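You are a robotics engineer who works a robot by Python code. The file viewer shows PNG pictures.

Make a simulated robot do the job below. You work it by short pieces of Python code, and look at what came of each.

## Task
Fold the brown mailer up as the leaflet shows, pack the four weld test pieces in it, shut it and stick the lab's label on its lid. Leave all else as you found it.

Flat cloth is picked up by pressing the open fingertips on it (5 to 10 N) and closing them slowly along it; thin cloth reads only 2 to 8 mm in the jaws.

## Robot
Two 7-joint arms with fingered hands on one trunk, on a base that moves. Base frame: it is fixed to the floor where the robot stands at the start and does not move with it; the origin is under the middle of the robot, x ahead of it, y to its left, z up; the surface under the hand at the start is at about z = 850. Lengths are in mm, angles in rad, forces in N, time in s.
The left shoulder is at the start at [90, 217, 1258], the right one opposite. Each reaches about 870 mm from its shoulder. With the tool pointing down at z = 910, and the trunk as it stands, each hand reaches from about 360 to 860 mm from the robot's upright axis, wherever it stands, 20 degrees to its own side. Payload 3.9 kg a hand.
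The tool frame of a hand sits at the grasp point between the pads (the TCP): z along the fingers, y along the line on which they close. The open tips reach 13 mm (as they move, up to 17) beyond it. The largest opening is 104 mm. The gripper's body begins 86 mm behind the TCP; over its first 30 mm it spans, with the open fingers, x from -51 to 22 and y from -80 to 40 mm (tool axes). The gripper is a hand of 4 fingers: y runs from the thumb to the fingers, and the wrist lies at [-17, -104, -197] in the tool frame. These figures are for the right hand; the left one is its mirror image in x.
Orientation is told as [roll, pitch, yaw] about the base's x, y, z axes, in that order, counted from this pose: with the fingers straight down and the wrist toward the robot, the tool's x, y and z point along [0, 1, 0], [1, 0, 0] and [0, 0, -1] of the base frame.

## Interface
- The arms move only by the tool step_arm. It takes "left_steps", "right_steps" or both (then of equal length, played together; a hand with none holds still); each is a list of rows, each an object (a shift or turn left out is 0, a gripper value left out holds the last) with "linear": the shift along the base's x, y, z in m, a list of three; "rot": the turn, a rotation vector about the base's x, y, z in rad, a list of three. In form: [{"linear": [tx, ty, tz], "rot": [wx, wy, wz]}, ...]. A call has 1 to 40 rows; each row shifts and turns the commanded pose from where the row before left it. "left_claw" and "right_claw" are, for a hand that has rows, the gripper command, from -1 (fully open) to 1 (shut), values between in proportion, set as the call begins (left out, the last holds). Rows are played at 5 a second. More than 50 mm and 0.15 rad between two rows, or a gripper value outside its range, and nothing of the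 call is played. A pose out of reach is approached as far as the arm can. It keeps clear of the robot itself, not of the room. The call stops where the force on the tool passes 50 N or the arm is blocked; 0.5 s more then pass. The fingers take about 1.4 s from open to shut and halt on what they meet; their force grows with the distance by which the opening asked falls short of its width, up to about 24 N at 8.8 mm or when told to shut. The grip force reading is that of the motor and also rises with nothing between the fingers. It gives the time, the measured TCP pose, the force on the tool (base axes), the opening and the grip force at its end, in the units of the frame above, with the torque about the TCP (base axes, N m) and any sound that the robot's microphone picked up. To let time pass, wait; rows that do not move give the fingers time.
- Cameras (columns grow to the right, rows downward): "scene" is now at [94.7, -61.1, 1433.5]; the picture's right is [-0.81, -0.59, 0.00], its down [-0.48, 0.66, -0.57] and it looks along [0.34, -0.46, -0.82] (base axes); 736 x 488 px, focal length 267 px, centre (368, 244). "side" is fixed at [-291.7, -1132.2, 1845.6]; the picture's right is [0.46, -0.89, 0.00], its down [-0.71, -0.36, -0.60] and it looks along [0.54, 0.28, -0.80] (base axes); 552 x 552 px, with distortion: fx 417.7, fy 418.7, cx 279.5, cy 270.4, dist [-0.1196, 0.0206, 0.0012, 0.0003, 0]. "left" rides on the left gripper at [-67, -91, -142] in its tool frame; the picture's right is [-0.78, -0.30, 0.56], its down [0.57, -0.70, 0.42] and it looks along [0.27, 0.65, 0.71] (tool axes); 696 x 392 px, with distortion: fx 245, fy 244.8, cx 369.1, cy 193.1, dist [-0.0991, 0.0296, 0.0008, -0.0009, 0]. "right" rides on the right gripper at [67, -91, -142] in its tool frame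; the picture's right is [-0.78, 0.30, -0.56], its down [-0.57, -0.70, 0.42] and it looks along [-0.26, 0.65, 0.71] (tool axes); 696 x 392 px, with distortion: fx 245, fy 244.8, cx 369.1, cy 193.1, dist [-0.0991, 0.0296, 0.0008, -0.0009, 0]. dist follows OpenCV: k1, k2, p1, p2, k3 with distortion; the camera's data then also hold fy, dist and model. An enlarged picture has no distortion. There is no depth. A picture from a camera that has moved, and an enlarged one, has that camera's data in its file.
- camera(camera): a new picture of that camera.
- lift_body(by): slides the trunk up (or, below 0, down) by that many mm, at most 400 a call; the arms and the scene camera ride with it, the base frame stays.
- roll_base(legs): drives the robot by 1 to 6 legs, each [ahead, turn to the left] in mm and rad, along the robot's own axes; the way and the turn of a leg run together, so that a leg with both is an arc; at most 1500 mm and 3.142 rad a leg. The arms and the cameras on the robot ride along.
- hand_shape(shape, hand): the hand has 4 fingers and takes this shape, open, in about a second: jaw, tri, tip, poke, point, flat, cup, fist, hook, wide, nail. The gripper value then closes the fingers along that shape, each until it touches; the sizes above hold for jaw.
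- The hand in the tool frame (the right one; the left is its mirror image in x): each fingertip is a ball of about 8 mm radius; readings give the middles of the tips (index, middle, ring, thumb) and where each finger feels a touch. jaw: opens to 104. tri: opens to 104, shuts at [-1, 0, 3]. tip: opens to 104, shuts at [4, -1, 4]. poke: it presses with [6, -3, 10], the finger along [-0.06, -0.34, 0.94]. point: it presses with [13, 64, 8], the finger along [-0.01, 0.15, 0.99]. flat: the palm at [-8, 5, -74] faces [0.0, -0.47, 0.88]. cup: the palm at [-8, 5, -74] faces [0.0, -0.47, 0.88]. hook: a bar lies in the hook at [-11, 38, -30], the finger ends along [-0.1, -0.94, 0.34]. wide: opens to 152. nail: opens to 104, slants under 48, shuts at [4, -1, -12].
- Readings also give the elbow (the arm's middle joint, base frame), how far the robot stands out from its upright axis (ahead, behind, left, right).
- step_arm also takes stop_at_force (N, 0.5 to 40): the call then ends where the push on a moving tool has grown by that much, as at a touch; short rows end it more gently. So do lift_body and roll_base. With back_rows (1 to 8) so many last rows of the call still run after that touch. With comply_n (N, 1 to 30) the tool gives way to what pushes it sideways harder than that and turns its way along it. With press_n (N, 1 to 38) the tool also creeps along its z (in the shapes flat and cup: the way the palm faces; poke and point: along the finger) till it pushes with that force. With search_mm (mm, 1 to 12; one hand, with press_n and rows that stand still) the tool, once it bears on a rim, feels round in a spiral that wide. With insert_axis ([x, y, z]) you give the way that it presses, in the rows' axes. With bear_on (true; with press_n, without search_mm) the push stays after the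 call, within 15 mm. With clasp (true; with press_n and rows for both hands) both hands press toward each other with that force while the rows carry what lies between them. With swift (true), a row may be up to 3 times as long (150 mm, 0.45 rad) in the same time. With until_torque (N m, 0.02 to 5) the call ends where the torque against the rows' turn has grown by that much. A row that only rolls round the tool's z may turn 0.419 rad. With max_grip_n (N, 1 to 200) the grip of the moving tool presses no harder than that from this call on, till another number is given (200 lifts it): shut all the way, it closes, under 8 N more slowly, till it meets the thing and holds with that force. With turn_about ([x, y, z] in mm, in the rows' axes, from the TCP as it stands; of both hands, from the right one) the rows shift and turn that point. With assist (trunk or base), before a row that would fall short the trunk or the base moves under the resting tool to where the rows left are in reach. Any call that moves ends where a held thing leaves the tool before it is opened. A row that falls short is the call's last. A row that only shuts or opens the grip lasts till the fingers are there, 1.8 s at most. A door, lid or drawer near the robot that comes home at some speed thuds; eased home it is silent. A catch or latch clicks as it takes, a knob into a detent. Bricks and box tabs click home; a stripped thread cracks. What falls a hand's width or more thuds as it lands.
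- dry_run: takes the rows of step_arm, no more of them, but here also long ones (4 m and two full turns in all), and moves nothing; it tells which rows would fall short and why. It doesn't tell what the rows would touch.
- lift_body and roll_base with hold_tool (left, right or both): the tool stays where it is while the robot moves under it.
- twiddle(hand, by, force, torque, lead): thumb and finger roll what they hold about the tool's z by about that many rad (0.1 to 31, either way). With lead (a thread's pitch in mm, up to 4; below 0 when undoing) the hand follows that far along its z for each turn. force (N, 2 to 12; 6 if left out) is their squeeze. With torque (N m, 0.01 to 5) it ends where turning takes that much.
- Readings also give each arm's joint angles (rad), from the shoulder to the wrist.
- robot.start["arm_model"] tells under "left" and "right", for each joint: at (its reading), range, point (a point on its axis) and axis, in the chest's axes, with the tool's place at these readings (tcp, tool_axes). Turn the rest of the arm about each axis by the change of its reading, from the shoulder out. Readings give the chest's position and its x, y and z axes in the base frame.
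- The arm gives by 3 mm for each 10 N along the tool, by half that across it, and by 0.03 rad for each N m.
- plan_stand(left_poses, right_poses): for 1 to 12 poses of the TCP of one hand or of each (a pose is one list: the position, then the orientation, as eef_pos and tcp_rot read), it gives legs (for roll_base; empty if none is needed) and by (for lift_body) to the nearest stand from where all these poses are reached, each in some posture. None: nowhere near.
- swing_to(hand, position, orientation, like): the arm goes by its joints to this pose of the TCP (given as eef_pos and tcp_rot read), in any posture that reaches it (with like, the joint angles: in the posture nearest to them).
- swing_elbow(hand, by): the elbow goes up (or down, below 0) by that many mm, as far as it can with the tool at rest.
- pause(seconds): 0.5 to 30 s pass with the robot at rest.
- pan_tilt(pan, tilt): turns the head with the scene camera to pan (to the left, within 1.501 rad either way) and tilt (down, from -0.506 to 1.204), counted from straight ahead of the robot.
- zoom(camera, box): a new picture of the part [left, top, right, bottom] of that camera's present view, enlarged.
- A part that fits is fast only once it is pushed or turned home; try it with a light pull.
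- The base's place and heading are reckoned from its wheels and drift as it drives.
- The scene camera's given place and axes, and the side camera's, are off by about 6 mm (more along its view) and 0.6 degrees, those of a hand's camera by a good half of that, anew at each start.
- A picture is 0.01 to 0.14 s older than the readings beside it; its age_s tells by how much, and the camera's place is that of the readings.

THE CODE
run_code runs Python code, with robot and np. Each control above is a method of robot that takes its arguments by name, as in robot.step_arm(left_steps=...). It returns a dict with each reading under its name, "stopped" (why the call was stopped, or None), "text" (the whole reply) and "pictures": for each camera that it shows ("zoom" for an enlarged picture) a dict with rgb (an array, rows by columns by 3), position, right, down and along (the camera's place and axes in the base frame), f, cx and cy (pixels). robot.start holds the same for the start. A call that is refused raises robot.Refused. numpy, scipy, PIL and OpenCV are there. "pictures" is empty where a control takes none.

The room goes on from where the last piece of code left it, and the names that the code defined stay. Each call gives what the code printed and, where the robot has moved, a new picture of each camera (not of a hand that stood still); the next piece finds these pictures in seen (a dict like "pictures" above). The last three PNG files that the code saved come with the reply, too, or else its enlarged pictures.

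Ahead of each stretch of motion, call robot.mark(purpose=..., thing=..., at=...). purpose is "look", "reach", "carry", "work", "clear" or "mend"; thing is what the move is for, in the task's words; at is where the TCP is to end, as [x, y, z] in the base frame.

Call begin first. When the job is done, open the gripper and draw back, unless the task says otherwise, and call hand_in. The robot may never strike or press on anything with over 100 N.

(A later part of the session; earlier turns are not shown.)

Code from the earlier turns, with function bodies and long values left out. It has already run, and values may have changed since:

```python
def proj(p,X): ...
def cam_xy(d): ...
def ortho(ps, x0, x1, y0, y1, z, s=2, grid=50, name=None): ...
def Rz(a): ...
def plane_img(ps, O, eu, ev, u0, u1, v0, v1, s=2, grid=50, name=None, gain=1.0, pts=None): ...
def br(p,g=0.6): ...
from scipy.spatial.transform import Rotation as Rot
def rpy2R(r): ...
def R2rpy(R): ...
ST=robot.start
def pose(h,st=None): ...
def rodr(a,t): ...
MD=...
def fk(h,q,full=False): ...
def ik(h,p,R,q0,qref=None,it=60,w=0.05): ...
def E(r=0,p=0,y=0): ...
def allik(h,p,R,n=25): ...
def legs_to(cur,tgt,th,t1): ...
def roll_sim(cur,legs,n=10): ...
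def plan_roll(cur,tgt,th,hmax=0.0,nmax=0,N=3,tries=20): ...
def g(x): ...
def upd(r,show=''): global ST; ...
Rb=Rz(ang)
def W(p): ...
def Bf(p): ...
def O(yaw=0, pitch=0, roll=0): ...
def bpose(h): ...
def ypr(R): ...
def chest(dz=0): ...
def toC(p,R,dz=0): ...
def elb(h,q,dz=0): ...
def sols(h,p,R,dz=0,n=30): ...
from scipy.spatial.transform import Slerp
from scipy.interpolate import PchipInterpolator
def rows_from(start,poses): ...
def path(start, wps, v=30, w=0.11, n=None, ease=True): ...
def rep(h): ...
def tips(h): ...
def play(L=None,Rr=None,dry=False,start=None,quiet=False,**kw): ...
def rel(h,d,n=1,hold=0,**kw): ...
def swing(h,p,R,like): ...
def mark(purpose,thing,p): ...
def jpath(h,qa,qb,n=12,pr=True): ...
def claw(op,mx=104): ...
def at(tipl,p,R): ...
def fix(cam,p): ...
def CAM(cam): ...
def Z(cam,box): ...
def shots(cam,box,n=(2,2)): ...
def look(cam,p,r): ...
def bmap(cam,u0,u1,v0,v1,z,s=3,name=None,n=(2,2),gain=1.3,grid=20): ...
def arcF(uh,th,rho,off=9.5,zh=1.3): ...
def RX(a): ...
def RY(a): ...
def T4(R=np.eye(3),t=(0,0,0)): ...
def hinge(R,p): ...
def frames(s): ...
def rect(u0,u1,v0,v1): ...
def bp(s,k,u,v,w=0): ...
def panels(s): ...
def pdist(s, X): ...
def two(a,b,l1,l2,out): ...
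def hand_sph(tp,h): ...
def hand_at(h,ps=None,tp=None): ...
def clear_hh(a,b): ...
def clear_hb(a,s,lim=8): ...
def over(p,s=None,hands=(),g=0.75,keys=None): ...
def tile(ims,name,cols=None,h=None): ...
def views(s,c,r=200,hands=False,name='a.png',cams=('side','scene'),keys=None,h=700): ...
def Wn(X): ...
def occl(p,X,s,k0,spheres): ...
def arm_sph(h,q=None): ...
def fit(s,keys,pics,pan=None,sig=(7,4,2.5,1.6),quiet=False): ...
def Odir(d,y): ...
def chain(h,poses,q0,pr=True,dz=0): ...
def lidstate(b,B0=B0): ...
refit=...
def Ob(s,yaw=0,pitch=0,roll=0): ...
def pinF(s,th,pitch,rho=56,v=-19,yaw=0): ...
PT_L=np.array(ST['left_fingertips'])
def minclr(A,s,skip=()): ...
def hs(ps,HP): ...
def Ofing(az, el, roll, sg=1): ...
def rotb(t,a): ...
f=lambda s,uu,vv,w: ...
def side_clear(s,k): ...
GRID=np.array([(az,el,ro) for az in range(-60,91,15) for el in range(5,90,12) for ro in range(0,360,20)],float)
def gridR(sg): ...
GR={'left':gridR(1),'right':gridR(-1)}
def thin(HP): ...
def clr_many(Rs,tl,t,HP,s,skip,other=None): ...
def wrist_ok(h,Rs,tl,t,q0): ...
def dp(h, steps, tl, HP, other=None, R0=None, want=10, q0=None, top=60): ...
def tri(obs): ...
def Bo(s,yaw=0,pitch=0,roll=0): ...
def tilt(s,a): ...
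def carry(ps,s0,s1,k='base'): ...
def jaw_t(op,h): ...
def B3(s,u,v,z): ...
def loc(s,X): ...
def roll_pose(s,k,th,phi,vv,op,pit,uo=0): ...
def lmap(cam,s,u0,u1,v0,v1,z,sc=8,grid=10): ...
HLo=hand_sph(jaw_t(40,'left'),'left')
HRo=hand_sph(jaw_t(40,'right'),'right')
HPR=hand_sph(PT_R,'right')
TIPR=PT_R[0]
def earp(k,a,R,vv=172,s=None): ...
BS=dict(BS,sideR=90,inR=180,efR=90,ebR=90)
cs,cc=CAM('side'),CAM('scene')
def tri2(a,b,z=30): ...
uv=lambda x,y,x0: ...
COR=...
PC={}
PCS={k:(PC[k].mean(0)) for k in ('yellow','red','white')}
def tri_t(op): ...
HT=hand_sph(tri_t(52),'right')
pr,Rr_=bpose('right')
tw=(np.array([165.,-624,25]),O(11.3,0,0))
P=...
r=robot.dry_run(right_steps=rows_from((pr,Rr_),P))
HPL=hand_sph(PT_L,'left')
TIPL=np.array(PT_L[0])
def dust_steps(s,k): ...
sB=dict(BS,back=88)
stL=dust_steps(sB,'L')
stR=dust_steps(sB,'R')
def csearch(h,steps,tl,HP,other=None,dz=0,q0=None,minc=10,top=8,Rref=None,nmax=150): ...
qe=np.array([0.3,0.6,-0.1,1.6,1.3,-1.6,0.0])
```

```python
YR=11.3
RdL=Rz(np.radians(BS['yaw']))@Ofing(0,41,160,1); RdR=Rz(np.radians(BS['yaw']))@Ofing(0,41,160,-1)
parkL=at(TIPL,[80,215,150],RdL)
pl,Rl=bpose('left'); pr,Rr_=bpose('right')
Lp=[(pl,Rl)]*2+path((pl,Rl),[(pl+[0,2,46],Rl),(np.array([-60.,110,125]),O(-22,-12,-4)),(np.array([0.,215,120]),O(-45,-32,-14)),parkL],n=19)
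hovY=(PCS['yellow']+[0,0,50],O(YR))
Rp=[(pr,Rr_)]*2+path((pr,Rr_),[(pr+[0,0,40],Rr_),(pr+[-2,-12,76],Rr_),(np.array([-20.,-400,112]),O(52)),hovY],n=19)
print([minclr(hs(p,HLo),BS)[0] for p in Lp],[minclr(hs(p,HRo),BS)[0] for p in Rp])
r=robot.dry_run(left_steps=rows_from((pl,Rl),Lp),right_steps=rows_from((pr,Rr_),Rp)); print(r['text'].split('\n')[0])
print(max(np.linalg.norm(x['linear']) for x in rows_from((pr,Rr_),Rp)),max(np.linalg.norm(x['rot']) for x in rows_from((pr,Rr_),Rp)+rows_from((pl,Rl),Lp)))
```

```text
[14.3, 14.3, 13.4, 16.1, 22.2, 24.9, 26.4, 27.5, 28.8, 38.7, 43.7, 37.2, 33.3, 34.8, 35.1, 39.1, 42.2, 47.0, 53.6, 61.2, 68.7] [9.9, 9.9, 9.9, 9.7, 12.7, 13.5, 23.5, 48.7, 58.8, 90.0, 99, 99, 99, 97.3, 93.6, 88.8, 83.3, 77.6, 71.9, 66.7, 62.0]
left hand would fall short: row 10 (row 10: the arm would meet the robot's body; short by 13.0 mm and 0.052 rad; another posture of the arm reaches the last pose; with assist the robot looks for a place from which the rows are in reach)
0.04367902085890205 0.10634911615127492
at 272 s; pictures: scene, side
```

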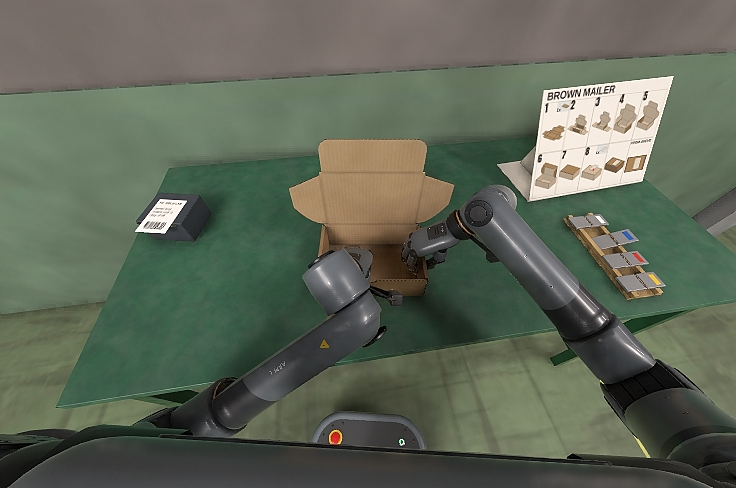

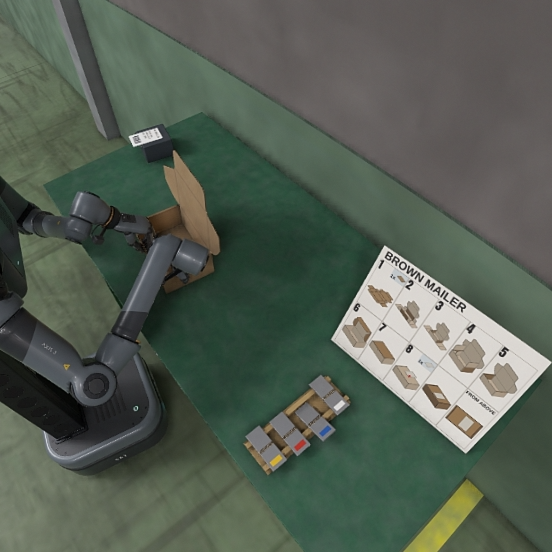

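```python
for w2,w3 in (((np.array([-45.,90,118]),O(-38,-4,-3)),(np.array([0.,210,120]),O(-55,-24,-12))),((np.array([-35.,70,118]),O(-45,0,0)),(np.array([0.,200,120]),O(-62,-18,-8)))):
    Lp=[(pl,Rl)]*2+path((pl,Rl),[(pl+[0,2,46],Rl),w2,w3,parkL],n=19)
    print(min(minclr(hs(p,HLo),BS) for p in Lp[4:]),min(clear_hh(hs(a,HLo),hs(b,HRo)) for a,b in zip(Lp,Rp)))
    r=robot.dry_run(left_steps=rows_from((pl,Rl),Lp),right_steps=rows_from((pr,Rr_),Rp)); print(r['text'].split('\n')[0])
    if 'every row' in r['text']: break
if 'every row' in r['text']:
    mark('reach','yellow weld test piece',hovY[0])
    play(Lp,Rp,left_claw=claw(40),right_claw=claw(44))
    r=upd(robot.hand_shape(shape='tri',hand='right')); rep('right'); print(np.array(ST['right_fingertips']))
    refit(['u','v','yaw','back','front','dustL','dustR'],c=[0,-20,110],r=260)
    tile([bmap('right',-90,120,-740,-570,24,s=4,gain=1.1,n=(1,1))],'b.png')
```

```text
(13.6, 'dustL-ring') (np.float64(65.5), 'idx', 'idx')
every row is in reach
  > heard: click, click
left t=279 pos [ 68.8 257.8  94.2] ypr [-58.2 -45.  -21. ] F [-0.2 -0.3 -0.7] T [0.02 0.03 0.01] open 38.3 grip 0.0 q [ 0.38  0.57  0.29  1.2   1.9  -1.65 -1.15]
right t=279 pos [ -25.9 -657.8   76. ] ypr [11.4  0.   0.1] F [-0.9  0.5  0. ] T [-0.04 -0.    0.01] open 43.5 grip 0.0 q [-0.05  0.92  0.48  1.49  1.2  -1.3  -0.58]
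right t=280 pos [ -25.4 -657.2   75.4] ypr [11.4  0.   0.1] F [ 1.2 -0.2  0.3] T [ 0.    0.01 -0.05] open 95.9 grip 0.1 q [-0.05  0.91  0.48  1.49  1.2  -1.3  -0.58]
[[ 12.3  58.3   3.2]
 [-10.9  58.4   3.6]
 [-30.1  -6.5 -52.3]
 [ -0.1 -59.5   1.1]]
Traceback (most recent call last):
  File "code44", line 13, in refit
    pics=[look(k,c,r) for k in cams]; BS=fit(s,keys,pics,pan=pan,sig=sig) if keys else s
          ~~~~^^^^^^^
  File "code27", line 11, in look
    c=CAM(cam); X=W(p); q=proj(c,X); h,w=c['rgb'].shape[:2]
  File "code27", line 5, in CAM
    def CAM(cam): return fix(cam,robot.camera(camera=cam)['pictures'][cam])
                         ~~~^^^^^^^^^^^^^^^^^^^^^^^^^^^^^^^^^^^^^^^^^^^^^^^
  File "code27", line 4, in fix
    p=dict(p); p['position']=np.array(p['position'])+(COR[cam] if cam in('scene','side') else pose(cam)[1]@COR[cam]); return p
                                                      ~~~^^^^^
KeyError: 'side'
at 280 s; pictures: scene, right, left, side
```

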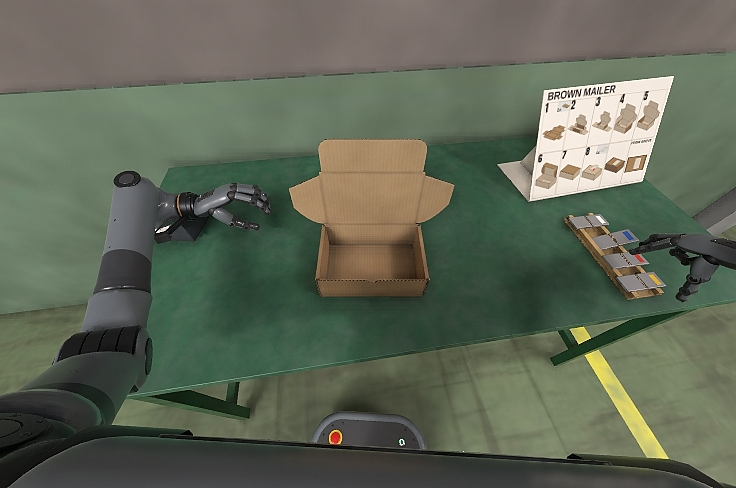

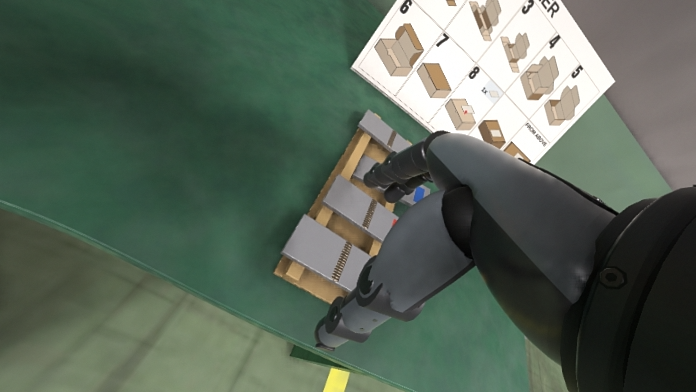

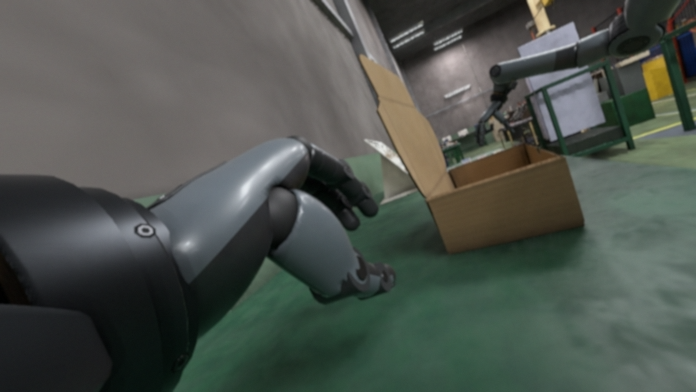

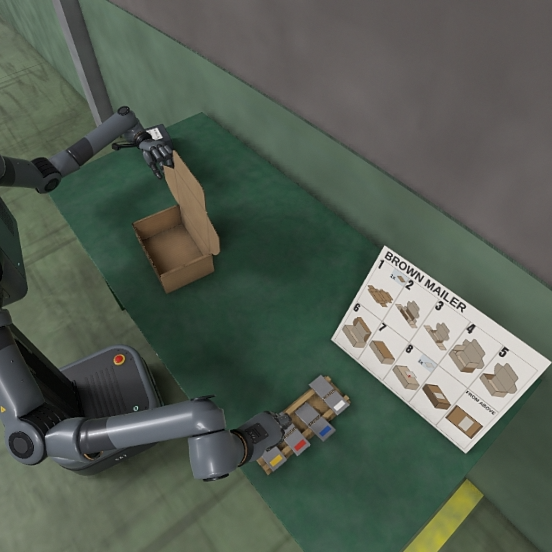

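```python
import linecache,re
CORN=COR
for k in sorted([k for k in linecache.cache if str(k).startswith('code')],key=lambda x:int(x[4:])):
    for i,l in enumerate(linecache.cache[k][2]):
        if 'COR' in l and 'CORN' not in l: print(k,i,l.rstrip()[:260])
raw=robot.camera(camera='side')['pictures']['side']; print(cs['position']-np.array(raw['position']))
raw=robot.camera(camera='scene')['pictures']['scene']; print(cc['position']-np.array(raw['position']))
```

```text
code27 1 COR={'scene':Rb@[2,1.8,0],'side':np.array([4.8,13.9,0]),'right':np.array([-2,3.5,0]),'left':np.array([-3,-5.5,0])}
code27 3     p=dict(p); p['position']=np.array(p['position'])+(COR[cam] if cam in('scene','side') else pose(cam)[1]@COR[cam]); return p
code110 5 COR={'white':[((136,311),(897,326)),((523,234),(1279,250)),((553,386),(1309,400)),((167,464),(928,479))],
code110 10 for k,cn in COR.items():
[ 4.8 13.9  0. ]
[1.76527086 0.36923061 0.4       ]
at 282 s; pictures: none, as the robot has not moved
```

```python
COR={'scene':Rb@[2,1.8,0],'side':np.array([4.8,13.9,0]),'right':np.array([-2,3.5,0]),'left':np.array([-3,-5.5,0])}
refit(['u','v','yaw','back','front','dustL','dustR'],c=[0,-20,110],r=260,hands=True)
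ims=[bmap(k,-90,200,-740,-560,24,s=4,gain=1.1,n=(1,1),grid=10) for k in ('right','scene','side')]
tile(ims,'b.png',3)
A=hand_at('left'); m=(A[0][:,1]>440); print((A[0][m,2]-A[1][m]).min(), elb('left',np.array(ST['left_joint angles'])))
tile([over(look(k,bpose('right')[0]+[0,0,20],130),None,[hand_at('right')]) for k in ('scene','side')],'c.png',2,h=600)
```

```text
{'u': -9.5, 'v': -18.5, 'yaw': 2.9, 'back': 85.7, 'front': 90.3, 'dustL': 12.3, 'dustR': 0.6} n 1838 med 0.7
96.51036086710369 (array([-290.60022509,  342.22836867,  177.19754849]), array([ 35.68339014, 472.18323825, 146.52021912]))
at 289 s; pictures: a.png, b.png, c.png
```

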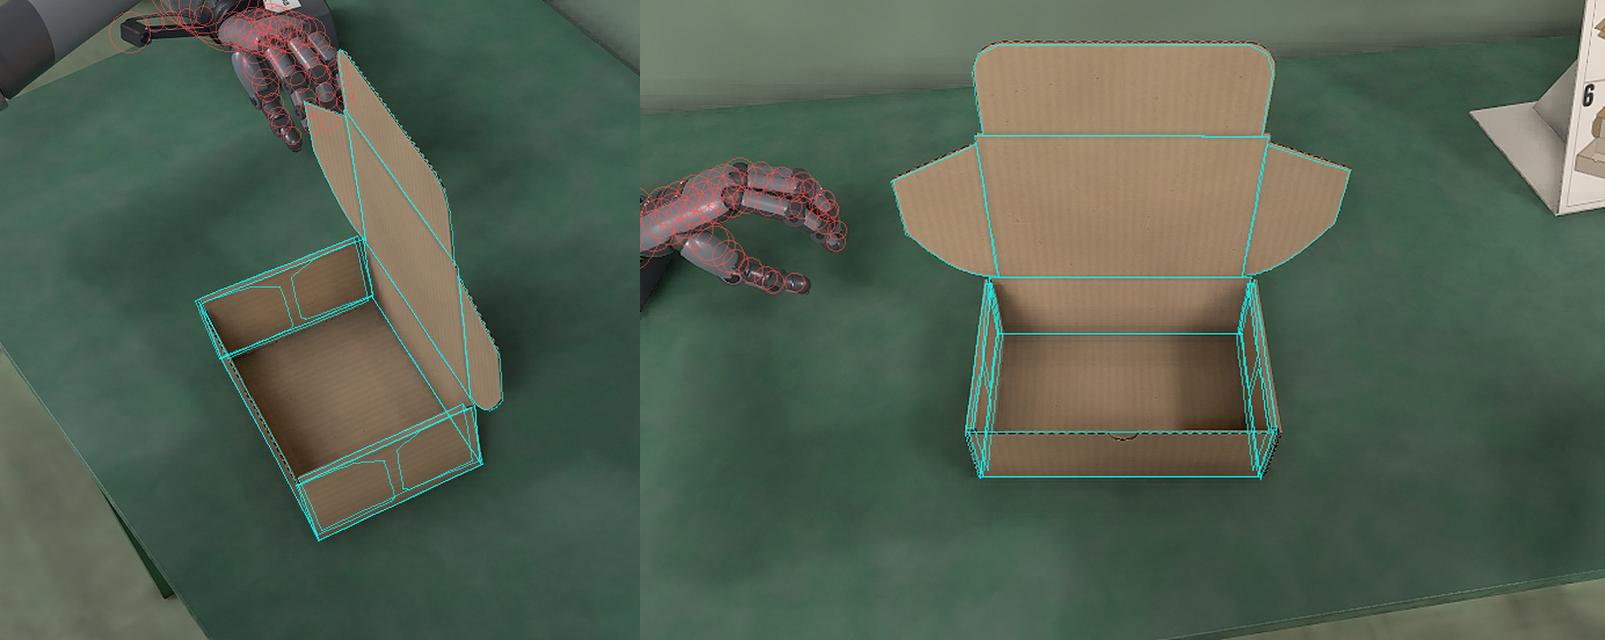

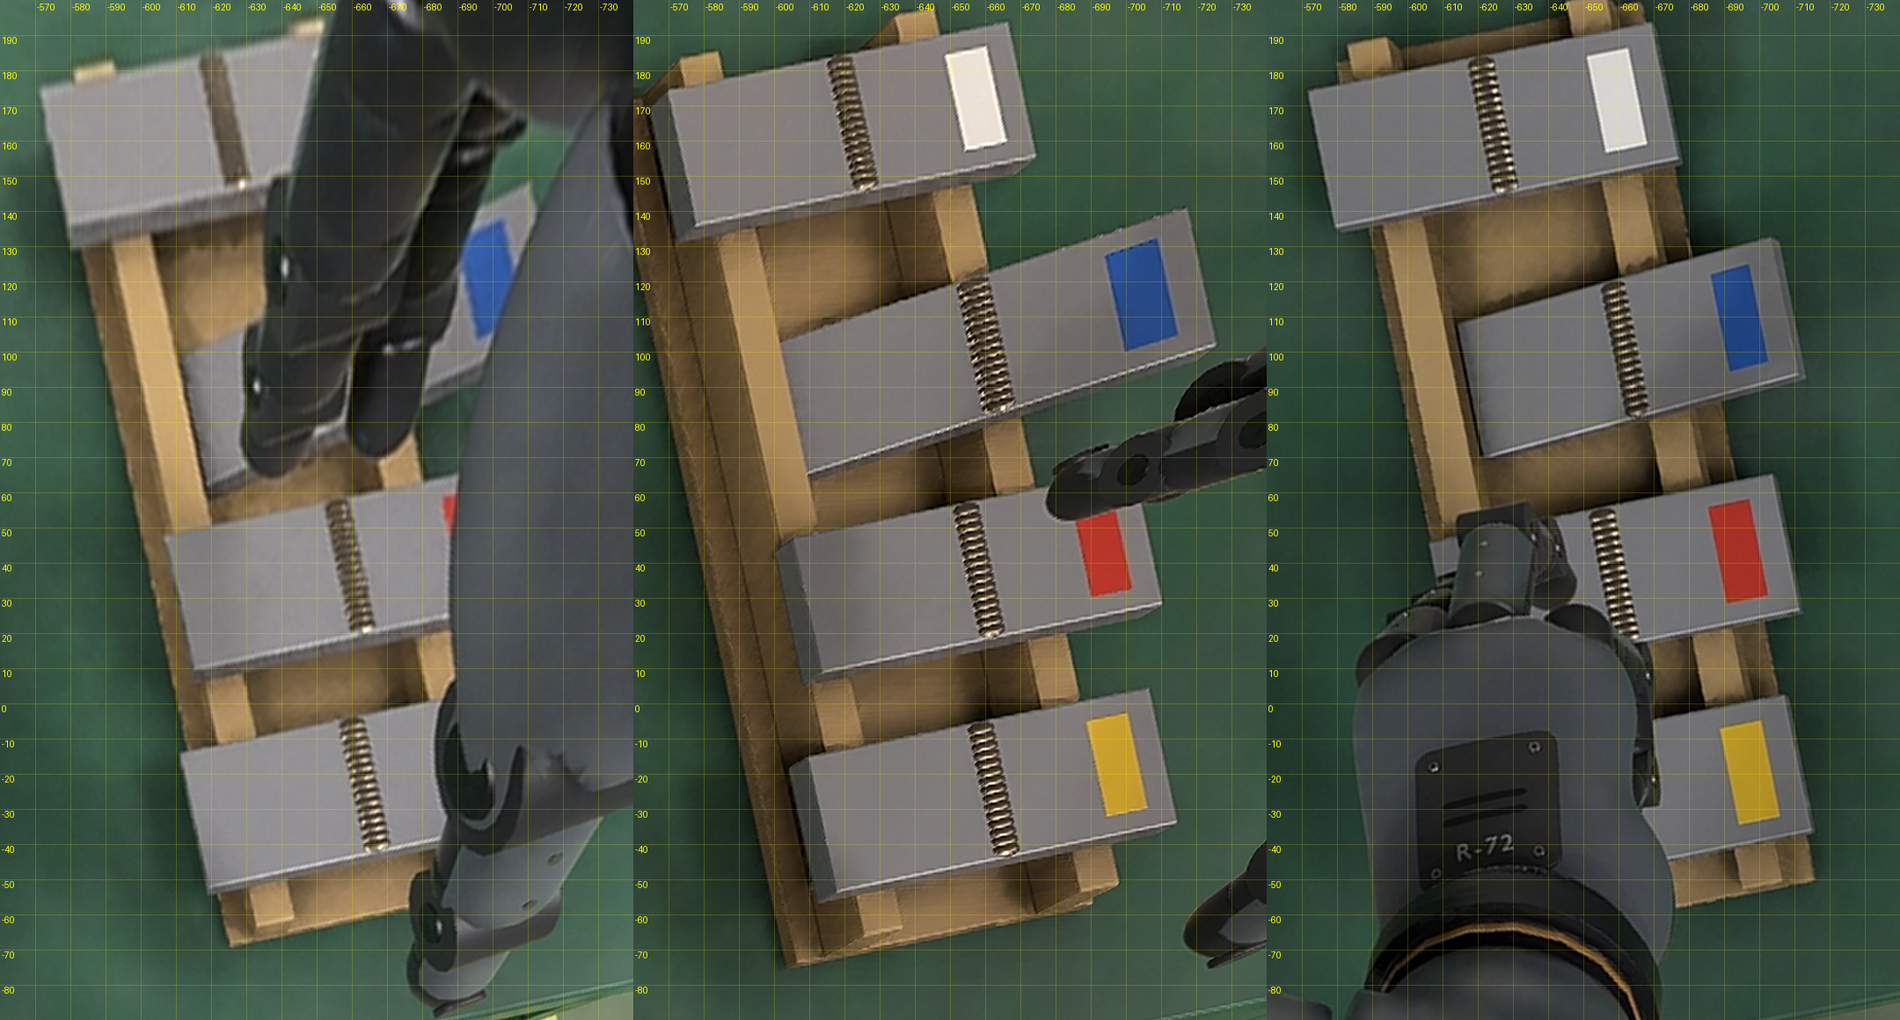

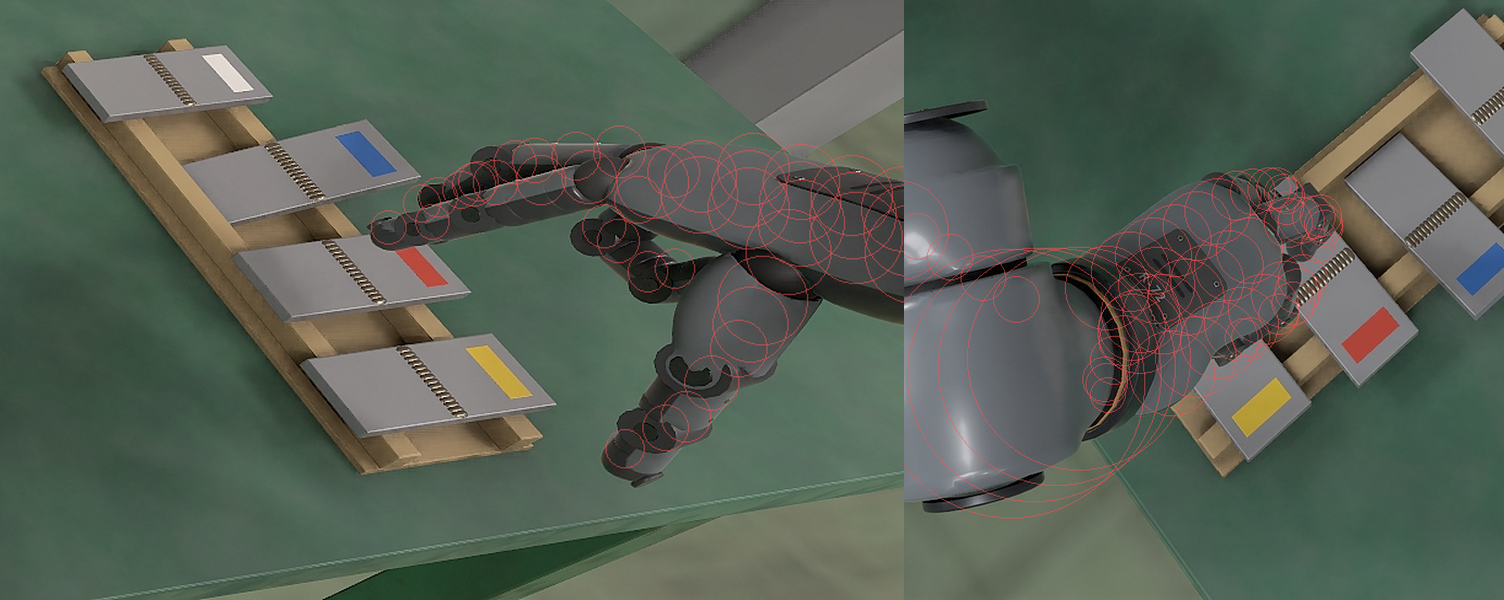

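```python
PCS={'yellow':np.array([-24.3,-662.3,24]),'red':np.array([38.,-659,24]),'white':np.array([166.,-624,24])}
g=(PCS['yellow']+[0,0,1],O(YR))
mark('reach','yellow weld test piece',g[0])
play(None,path(bpose('right'),[(g[0]+[0,0,17],g[1])],n=4),right_claw=claw(46),quiet=True)
print(ST['right_opening'],tips('right').round(1))
r=play(None,path(bpose('right'),[g],n=3),stop_at_force=4)
print(tips('right').round(1))
if not r['stopped']:
    r=upd(robot.step_arm(right_steps=[{'linear':[0,0,0]}],right_claw=1,max_grip_n=16)); rep('right'); print(tips('right').round(1))
tile([look(k,PCS['yellow'],80) for k in ('scene','right')],'a.png',2,h=520)
```

```text
44.3 [[   2.1 -648.    38.3]
 [   6.9 -668.1   37.9]
 [ -26.1 -694.7   96.2]
 [ -56.1 -669.5   38.5]]
  > right_touch: [[8.5, 23.0, 3.6], [-11.3, 23.1, 3.8], -, -]
right t=292 pos [ -24.  -662.7   25.5] ypr [11.4 -0.1  0.1] F [ 0.9  1.1 -0.4] T [-0.04 -0.04 -0.01] open 44.5 grip 0.1 q [-0.03  0.87  0.42  1.39  1.19 -1.22 -0.66]
[[   4.4 -646.6   20.7]
 [   8.4 -667.1   21.3]
 [ -24.8 -693.7   79.5]
 [ -54.6 -668.5   21.7]]
  > right_touch: [[9.3, 20.0, 4.5], [-10.8, 19.3, 1.9], -, [-0.2, -20.4, 2.8]]
right t=294 pos [ -24.3 -662.9   25.2] ypr [11.4  0.   0.1] F [-0.  -0.1  0.5] T [ 0.02  0.03 -0.04] open 34.9 grip 16.1 q [-0.03  0.87  0.42  1.39  1.18 -1.22 -0.66]
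[[  -1.5 -649.    21.1]
 [   2.3 -668.5   22.7]
 [ -24.6 -693.4   84.8]
 [ -49.4 -669.    21.8]]
at 294 s; pictures: scene, right, side, a.png
```

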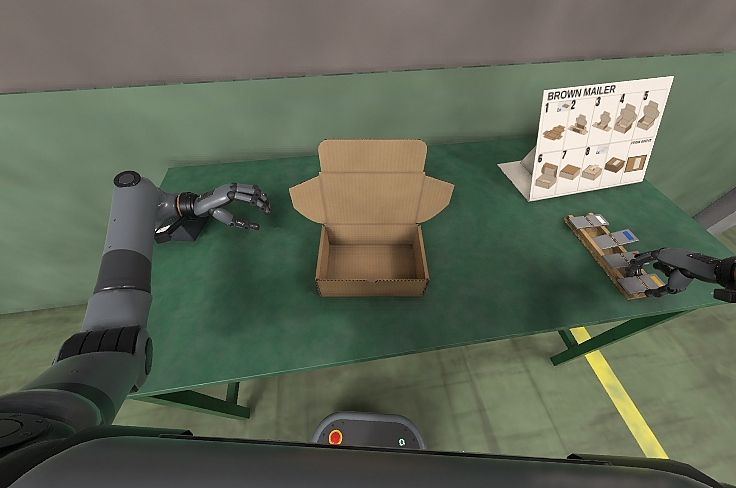

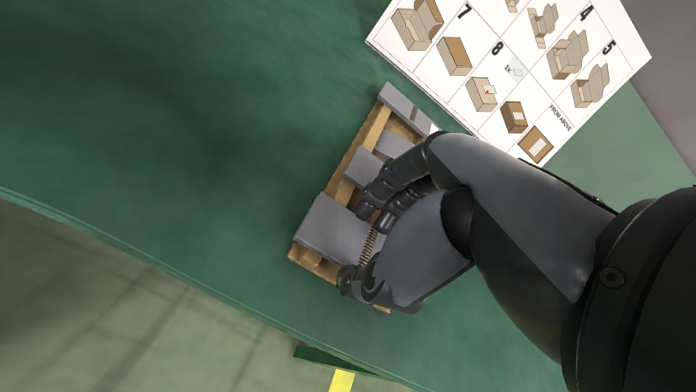

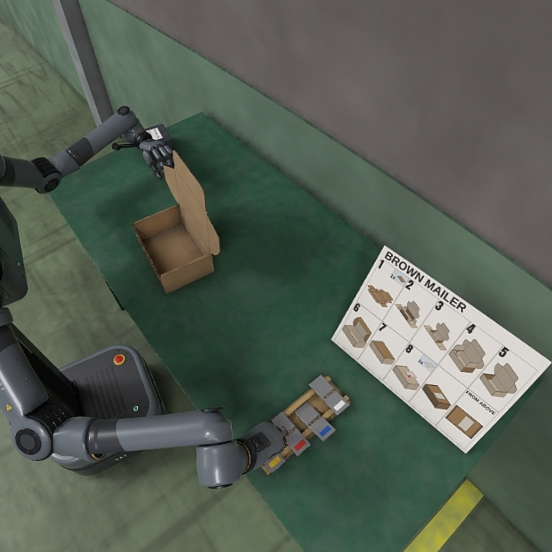

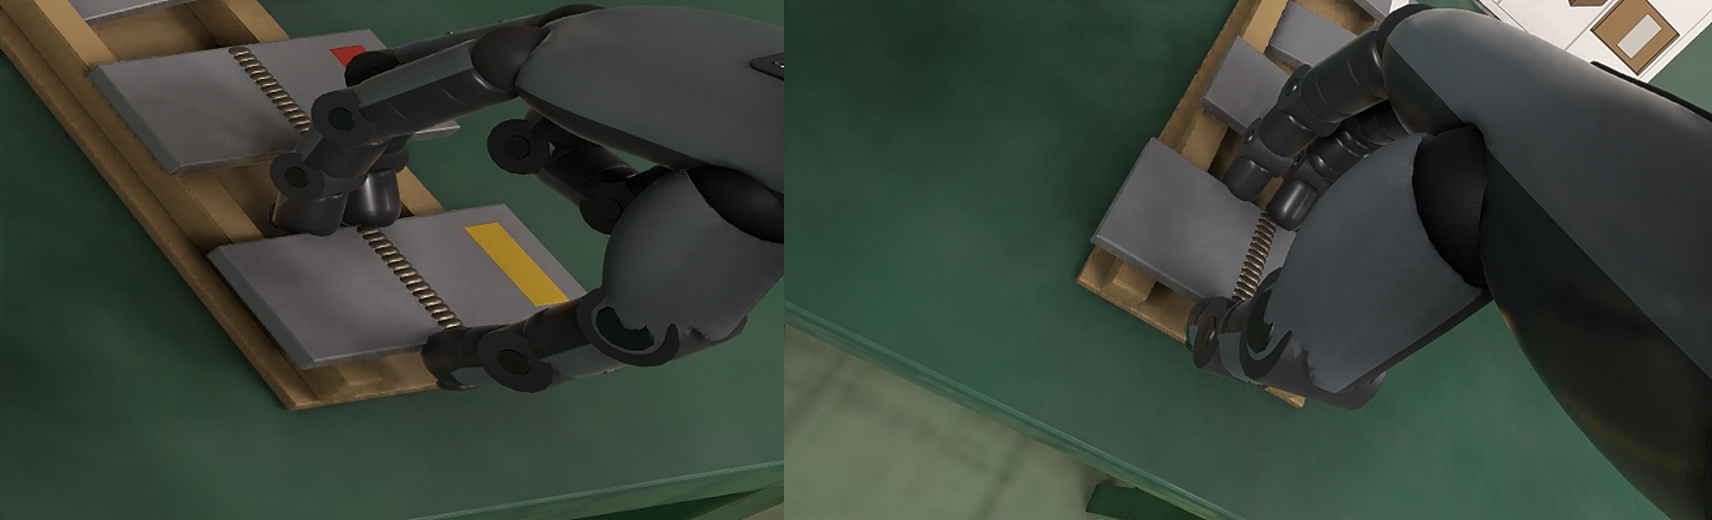

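```python
HT=hand_sph(np.array(ST['right_fingertips']),'right')
def rowmax(h,P): 
    rw=rows_from(bpose(h),P); return round(1000*max(np.linalg.norm(x['linear']) for x in rw)),round(max(np.linalg.norm(x['rot']) for x in rw),3)
def dry(L=None,Rr=None):
    a={}; n=max(len(L or []),len(Rr or []))
    for h,ps in (('left',L),('right',Rr)):
        if ps: rw=rows_from(bpose(h),ps); a[h+'_steps']=rw+[{'linear':[0,0,0]}]*(n-len(rw))
    t=robot.dry_run(**a)['text'].split('\n'); t=[x for x in t if 'fingertips at' not in x]; print(t); return 'every row' in t[0]
def arc(p0,p1,zt,R0_,R1,n=None,r=30,Rmid=None):
    # up, across, down with rounded corners; slower near both ends
    d=(p1-p0)*[1,1,0]; L=np.linalg.norm(d); e=d/L; up=np.array([0,0,1.])
    a=np.r_[p0[:2],zt]; b=np.r_[p1[:2],zt]
    C=[p0,p0+up*min(22,zt-p0[2]-10),a+e*55-up*25*(zt-p0[2]>60)*(p0[1]<-400),(a+b)/2+up*4,b-e*r,b-e*6-up*14,p1+up*min(40,zt-p1[2]-30),p1] if p0[1]<-400 else \
      [p0,p0+up*40,a+e*6-up*14,a+e*r,(a+b)/2+up*4,b-e*70-up*30,p1+up*26-e*3,p1]
    C=np.array(C); s=np.r_[0,np.cumsum(np.linalg.norm(np.diff(C,axis=0),axis=1))]; F=PchipInterpolator(s,C)
    ss=np.linspace(0,s[-1],400); vel=np.minimum(46,9+0.36*np.minimum(ss,s[-1]-ss)); t=np.r_[0,np.cumsum(np.diff(ss)/vel[1:])]; N=int(np.ceil(t[-1]))
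    sk=np.interp(np.arange(1,N+1)/N*t[-1],t,ss); X=F(sk); fr=np.clip(((X-p0)@e/L-0.03)/0.85,0,1); fr=fr*fr*(3-2*fr)
    return list(zip(X,Slerp([0,1],Rot.from_matrix([R0_,R1]))(fr).as_matrix()))
def plate_clear(P,off=0):
    G=np.array([[x,y,z] for x in np.linspace(-50,50,9)+off for y in (-20,20) for z in (1,7)])
    return min(round(float(min(d.min() for k,d in pdist(BS,p+G@R.T).items() if k!='base')),1) for p,R in P)
tgt=B3(BS,-2,54,15)
P=arc(bpose('right')[0],tgt,114,bpose('right')[1],Ob(BS))
print(len(P),rowmax('right',P),min(minclr(hs(p,HT),BS) for p in P[:-2]),plate_clear(P),min(clear_hh(hs(p,HT),hand_at('left')) for p in P[-8:]))
print(np.array([p for p,R in P]).round().tolist())
if dry(None,P) and plate_clear(P)>5:
    mark('carry','yellow weld test piece',tgt)
    r=play(None,P)
    tile([br(look(k,B3(BS,0,40,30),130),.7) for k in ('scene','right','side')],'a.png',3,h=520)
```

```text
23 (47, np.float64(0.017)) (23.4, 'front-th') 10.5 (np.float64(174.9), 'idx', 'idxtip')
[[-24.0, -663.0, 37.0], [-24.0, -662.0, 51.0], [-24.0, -650.0, 68.0], [-24.0, -619.0, 86.0], [-23.0, -580.0, 95.0], [-22.0, -538.0, 102.0], [-22.0, -493.0, 108.0], [-21.0, -447.0, 112.0], [-21.0, -401.0, 116.0], [-20.0, -354.0, 117.0], [-19.0, -309.0, 118.0], [-19.0, -264.0, 118.0], [-18.0, -218.0, 118.0], [-17.0, -172.0, 118.0], [-17.0, -126.0, 117.0], [-16.0, -81.0, 116.0], [-15.0, -37.0, 115.0], [-15.0, 5.0, 114.0], [-14.0, 32.0, 90.0], [-14.0, 35.0, 60.0], [-14.0, 35.0, 39.0], [-14.0, 35.0, 25.0], [-14.0, 35.0, 15.0]]
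['every row is in reach']
STOPPED: stopped in row 5 (right hand): the held thing left the tool; the commanded pose is now the measured one
right t=295 pos [ -23.6 -642.2   72.8] ypr [11.4  0.   0.1] F [-0.5  0.6 -0.2] T [0.01 0.04 0.01] open 11.9 grip 0.2 q [-0.08  0.89  0.47  1.56  1.18 -1.29 -0.53]
Traceback (most recent call last):
  File "code119", line 29, in <module>
    tile([br(look(k,B3(BS,0,40,30),130),.7) for k in ('scene','right','side')],'a.png',3,h=520)
             ~~~~^^^^^^^^^^^^^^^^^^^^^^
  File "code27", line 13, in look
    return Z(cam,[max(0,q[0]-sx),max(0,q[1]-s),min(w,q[0]+sx),min(h,q[1]+s)])
  File "code27", line 6, in Z
    def Z(cam,box): return fix(cam,robot.zoom(camera=cam,box=[int(b) for b in box])['pictures']['zoom'])
                                   ~~~~~~~~~~^^^^^^^^^^^^^^^^^^^^^^^^^^^^^^^^^^^^^^
Refused: -14335 is not a number from 0 to 696
at 295 s; pictures: scene, right, side, 773_zoom.png
```

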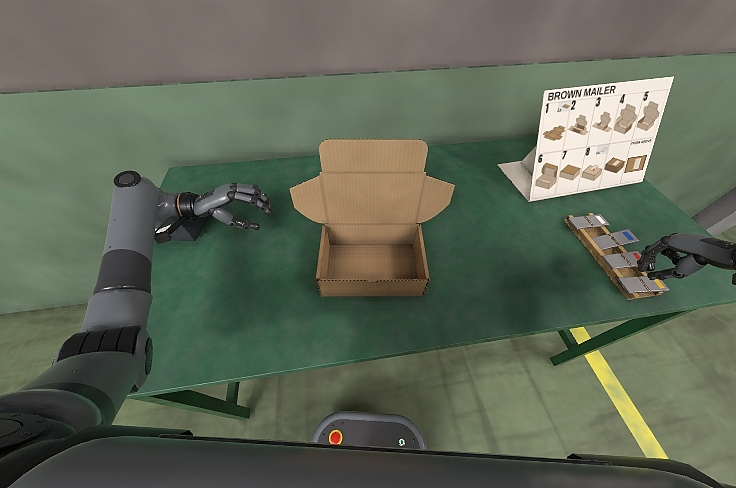

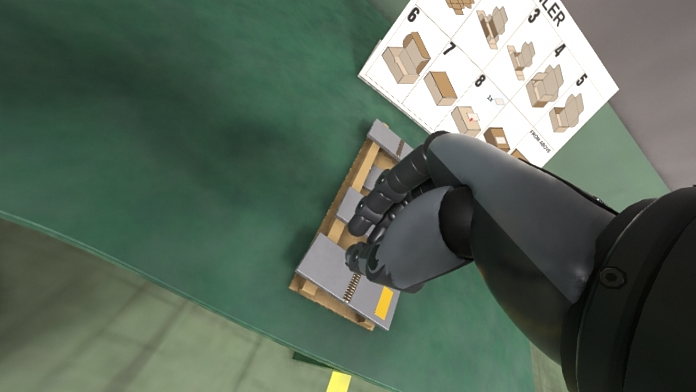

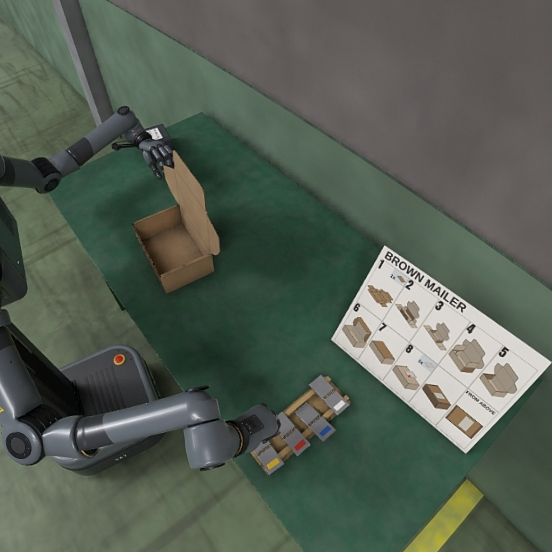

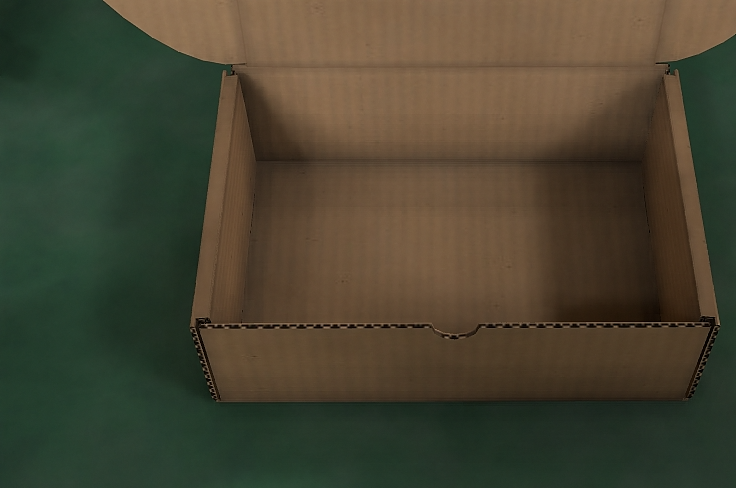

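```python
ims=[bmap(k,-90,90,-740,-580,24,s=4,gain=1.1,n=(1,1),grid=10) for k in ('right','scene','side')]
tile(ims,'b.png',3)
p1=look('scene',[-45,-635,12],42); p2=look('right',[-45,-640,12],45)
tile([br(p1,.7),br(p2,.7)],'a.png',2,h=560)
print(p1['rgb'].shape,p2['rgb'].shape)
```

```text
(488, 736, 3) (390, 696, 3)
at 295 s; pictures: b.png, a.png
```

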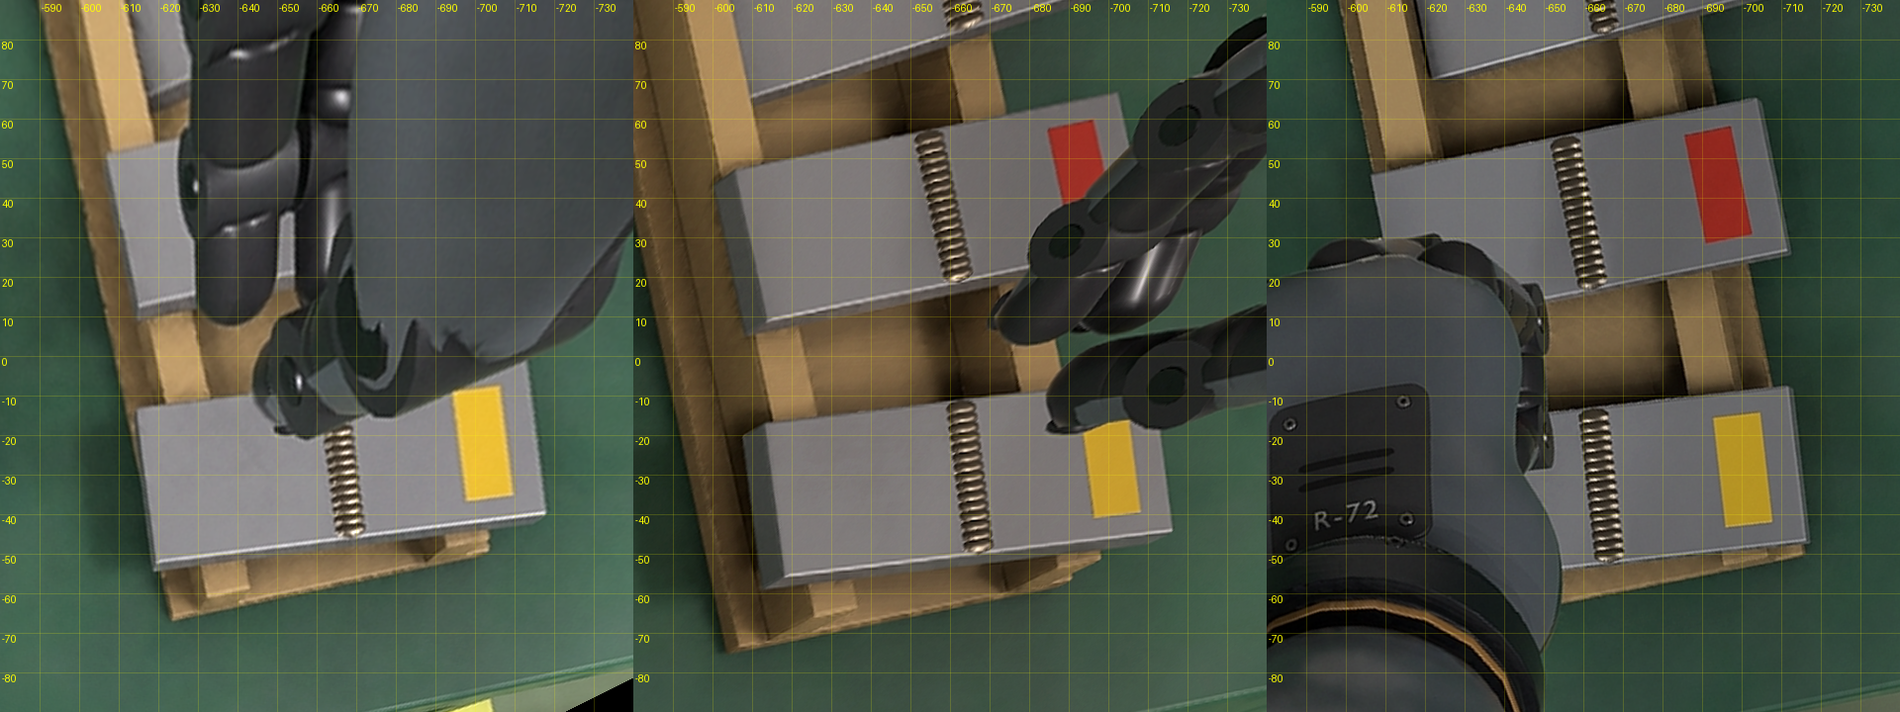

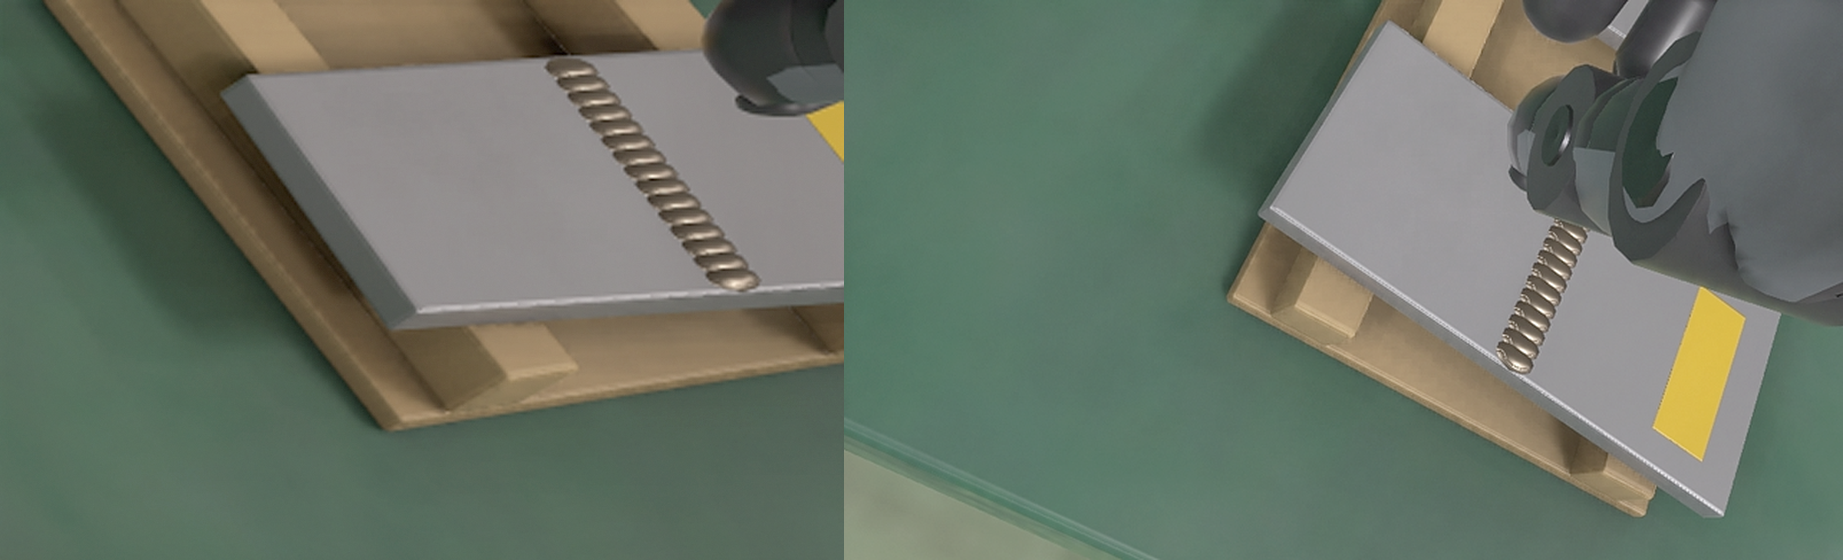

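```python
k=560/488
a=proj(p1,W([-55,-617,10]));b=proj(p1,W([-55,-617,20])); e=(b-a)/10*k; print(e)
for nm,d in (('board',(15,-11)),('rail',(60,-34)),('plate',(27,-20))): print(nm,np.dot(d,e)/np.dot(e,e))
def hitz(p,px,z):
    d=p['along']+p['right']*(px[0]-p['cx'])/p['f']+p['down']*(px[1]-p['cy'])/p['f']; o=Bf(p['position']); d=Rb.T@d; return o+d*(z-o[2])/d[2]
k2=560/390
for z in (0,):
    print('board bottom corner',hitz(p1,np.array([388,431])/k,0).round(1),hitz(p2,np.array([1227-844,298])/k2,0).round(1))
for z in (20,22,24): print(z,'plate top corner',hitz(p1,np.array([420,310])/k,z).round(1),hitz(p2,np.array([1272-844,207])/k2,z).round(1))
print(Bf(p2['position']).round(1),bpose('right')[0])
tile([over(look(k_,bpose('right')[0],60),None,[hand_at('right')]) for k_ in ('scene','right')],'a.png',2,h=560)
```

```text
[ 5.27140731 -3.039821  ]
board 3.038467940912107
rail 11.332925252720226
plate 5.485661223860357
board bottom corner [ -63.1 -628.5    0. ] [ -59.4 -627.3    0. ]
20 plate top corner [ -53.5 -622.8   20. ] [ -50.4 -620.4   20. ]
22 plate top corner [ -54.6 -620.7   22. ] [ -51.1 -620.1   22. ]
24 plate top corner [ -55.7 -618.6   24. ] [ -51.9 -619.8   24. ]
[-123.4 -591.9  217. ] [ -23.6000003  -642.15256454   72.8       ]
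at 295 s; pictures: a.png
```

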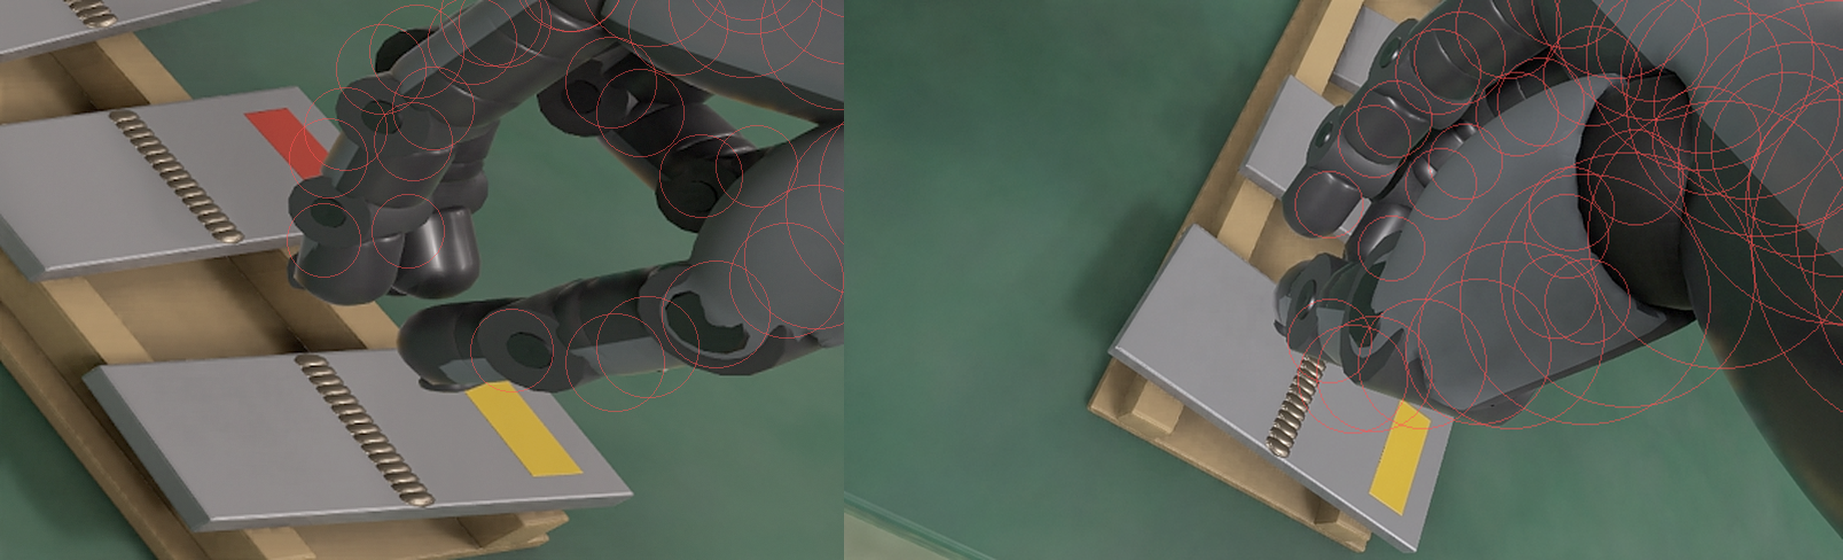

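```python
g=(np.array([-27.,-663.5,20.5]),O(7.3))
mark('mend','yellow weld test piece',g[0])
play(None,path(bpose('right'),[(g[0]+[0,2,28],g[1]),(g[0]+[0,0,14],g[1])],n=5),right_claw=claw(50),quiet=True)
print(ST['right_opening'],tips('right').round(1))
r=play(None,path(bpose('right'),[g],n=2),stop_at_force=4)
if not r['stopped']:
    r=upd(robot.step_arm(right_steps=[{'linear':[0,0,0]}],right_claw=1,max_grip_n=16)); rep('right'); print(tips('right').round(1))
tile([look(k,[-27,-663,20],70) for k in ('scene','right')],'a.png',2,h=520)
```

```text
48.2 [[   3.7 -647.9   31.7]
 [   7.6 -668.9   31.7]
 [ -29.9 -692.5   89.1]
 [ -60.2 -667.2   32.1]]
  > right_touch: [-, [-11.1, 52.5, -1.2], -, -]
right t=298 pos [ -27.  -665.1   21.7] ypr [ 7.2 -0.1  0. ] F [-0.2 -0.5  0.6] T [-0.02  0.01  0.01] open 48.2 grip 0.0 q [-0.06  0.85  0.43  1.42  1.14 -1.18 -0.58]
  > right_touch: [[9.4, 21.7, 3.8], [-10.0, 21.2, 3.0], -, [-1.1, -18.3, 3.0]]
right t=300 pos [ -27.5 -666.2   22.6] ypr [ 7.2 -0.1  0.1] F [-0.6 -0.2 -0.8] T [0.   0.01 0.  ] open 35.8 grip 15.4 q [-0.06  0.85  0.43  1.42  1.14 -1.18 -0.58]
[[  -2.5 -655.1   18.2]
 [  -0.  -673.    19.8]
 [ -30.  -696.7   86.2]
 [ -52.5 -670.3   19.3]]
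at 300 s; pictures: scene, right, side, a.png
```

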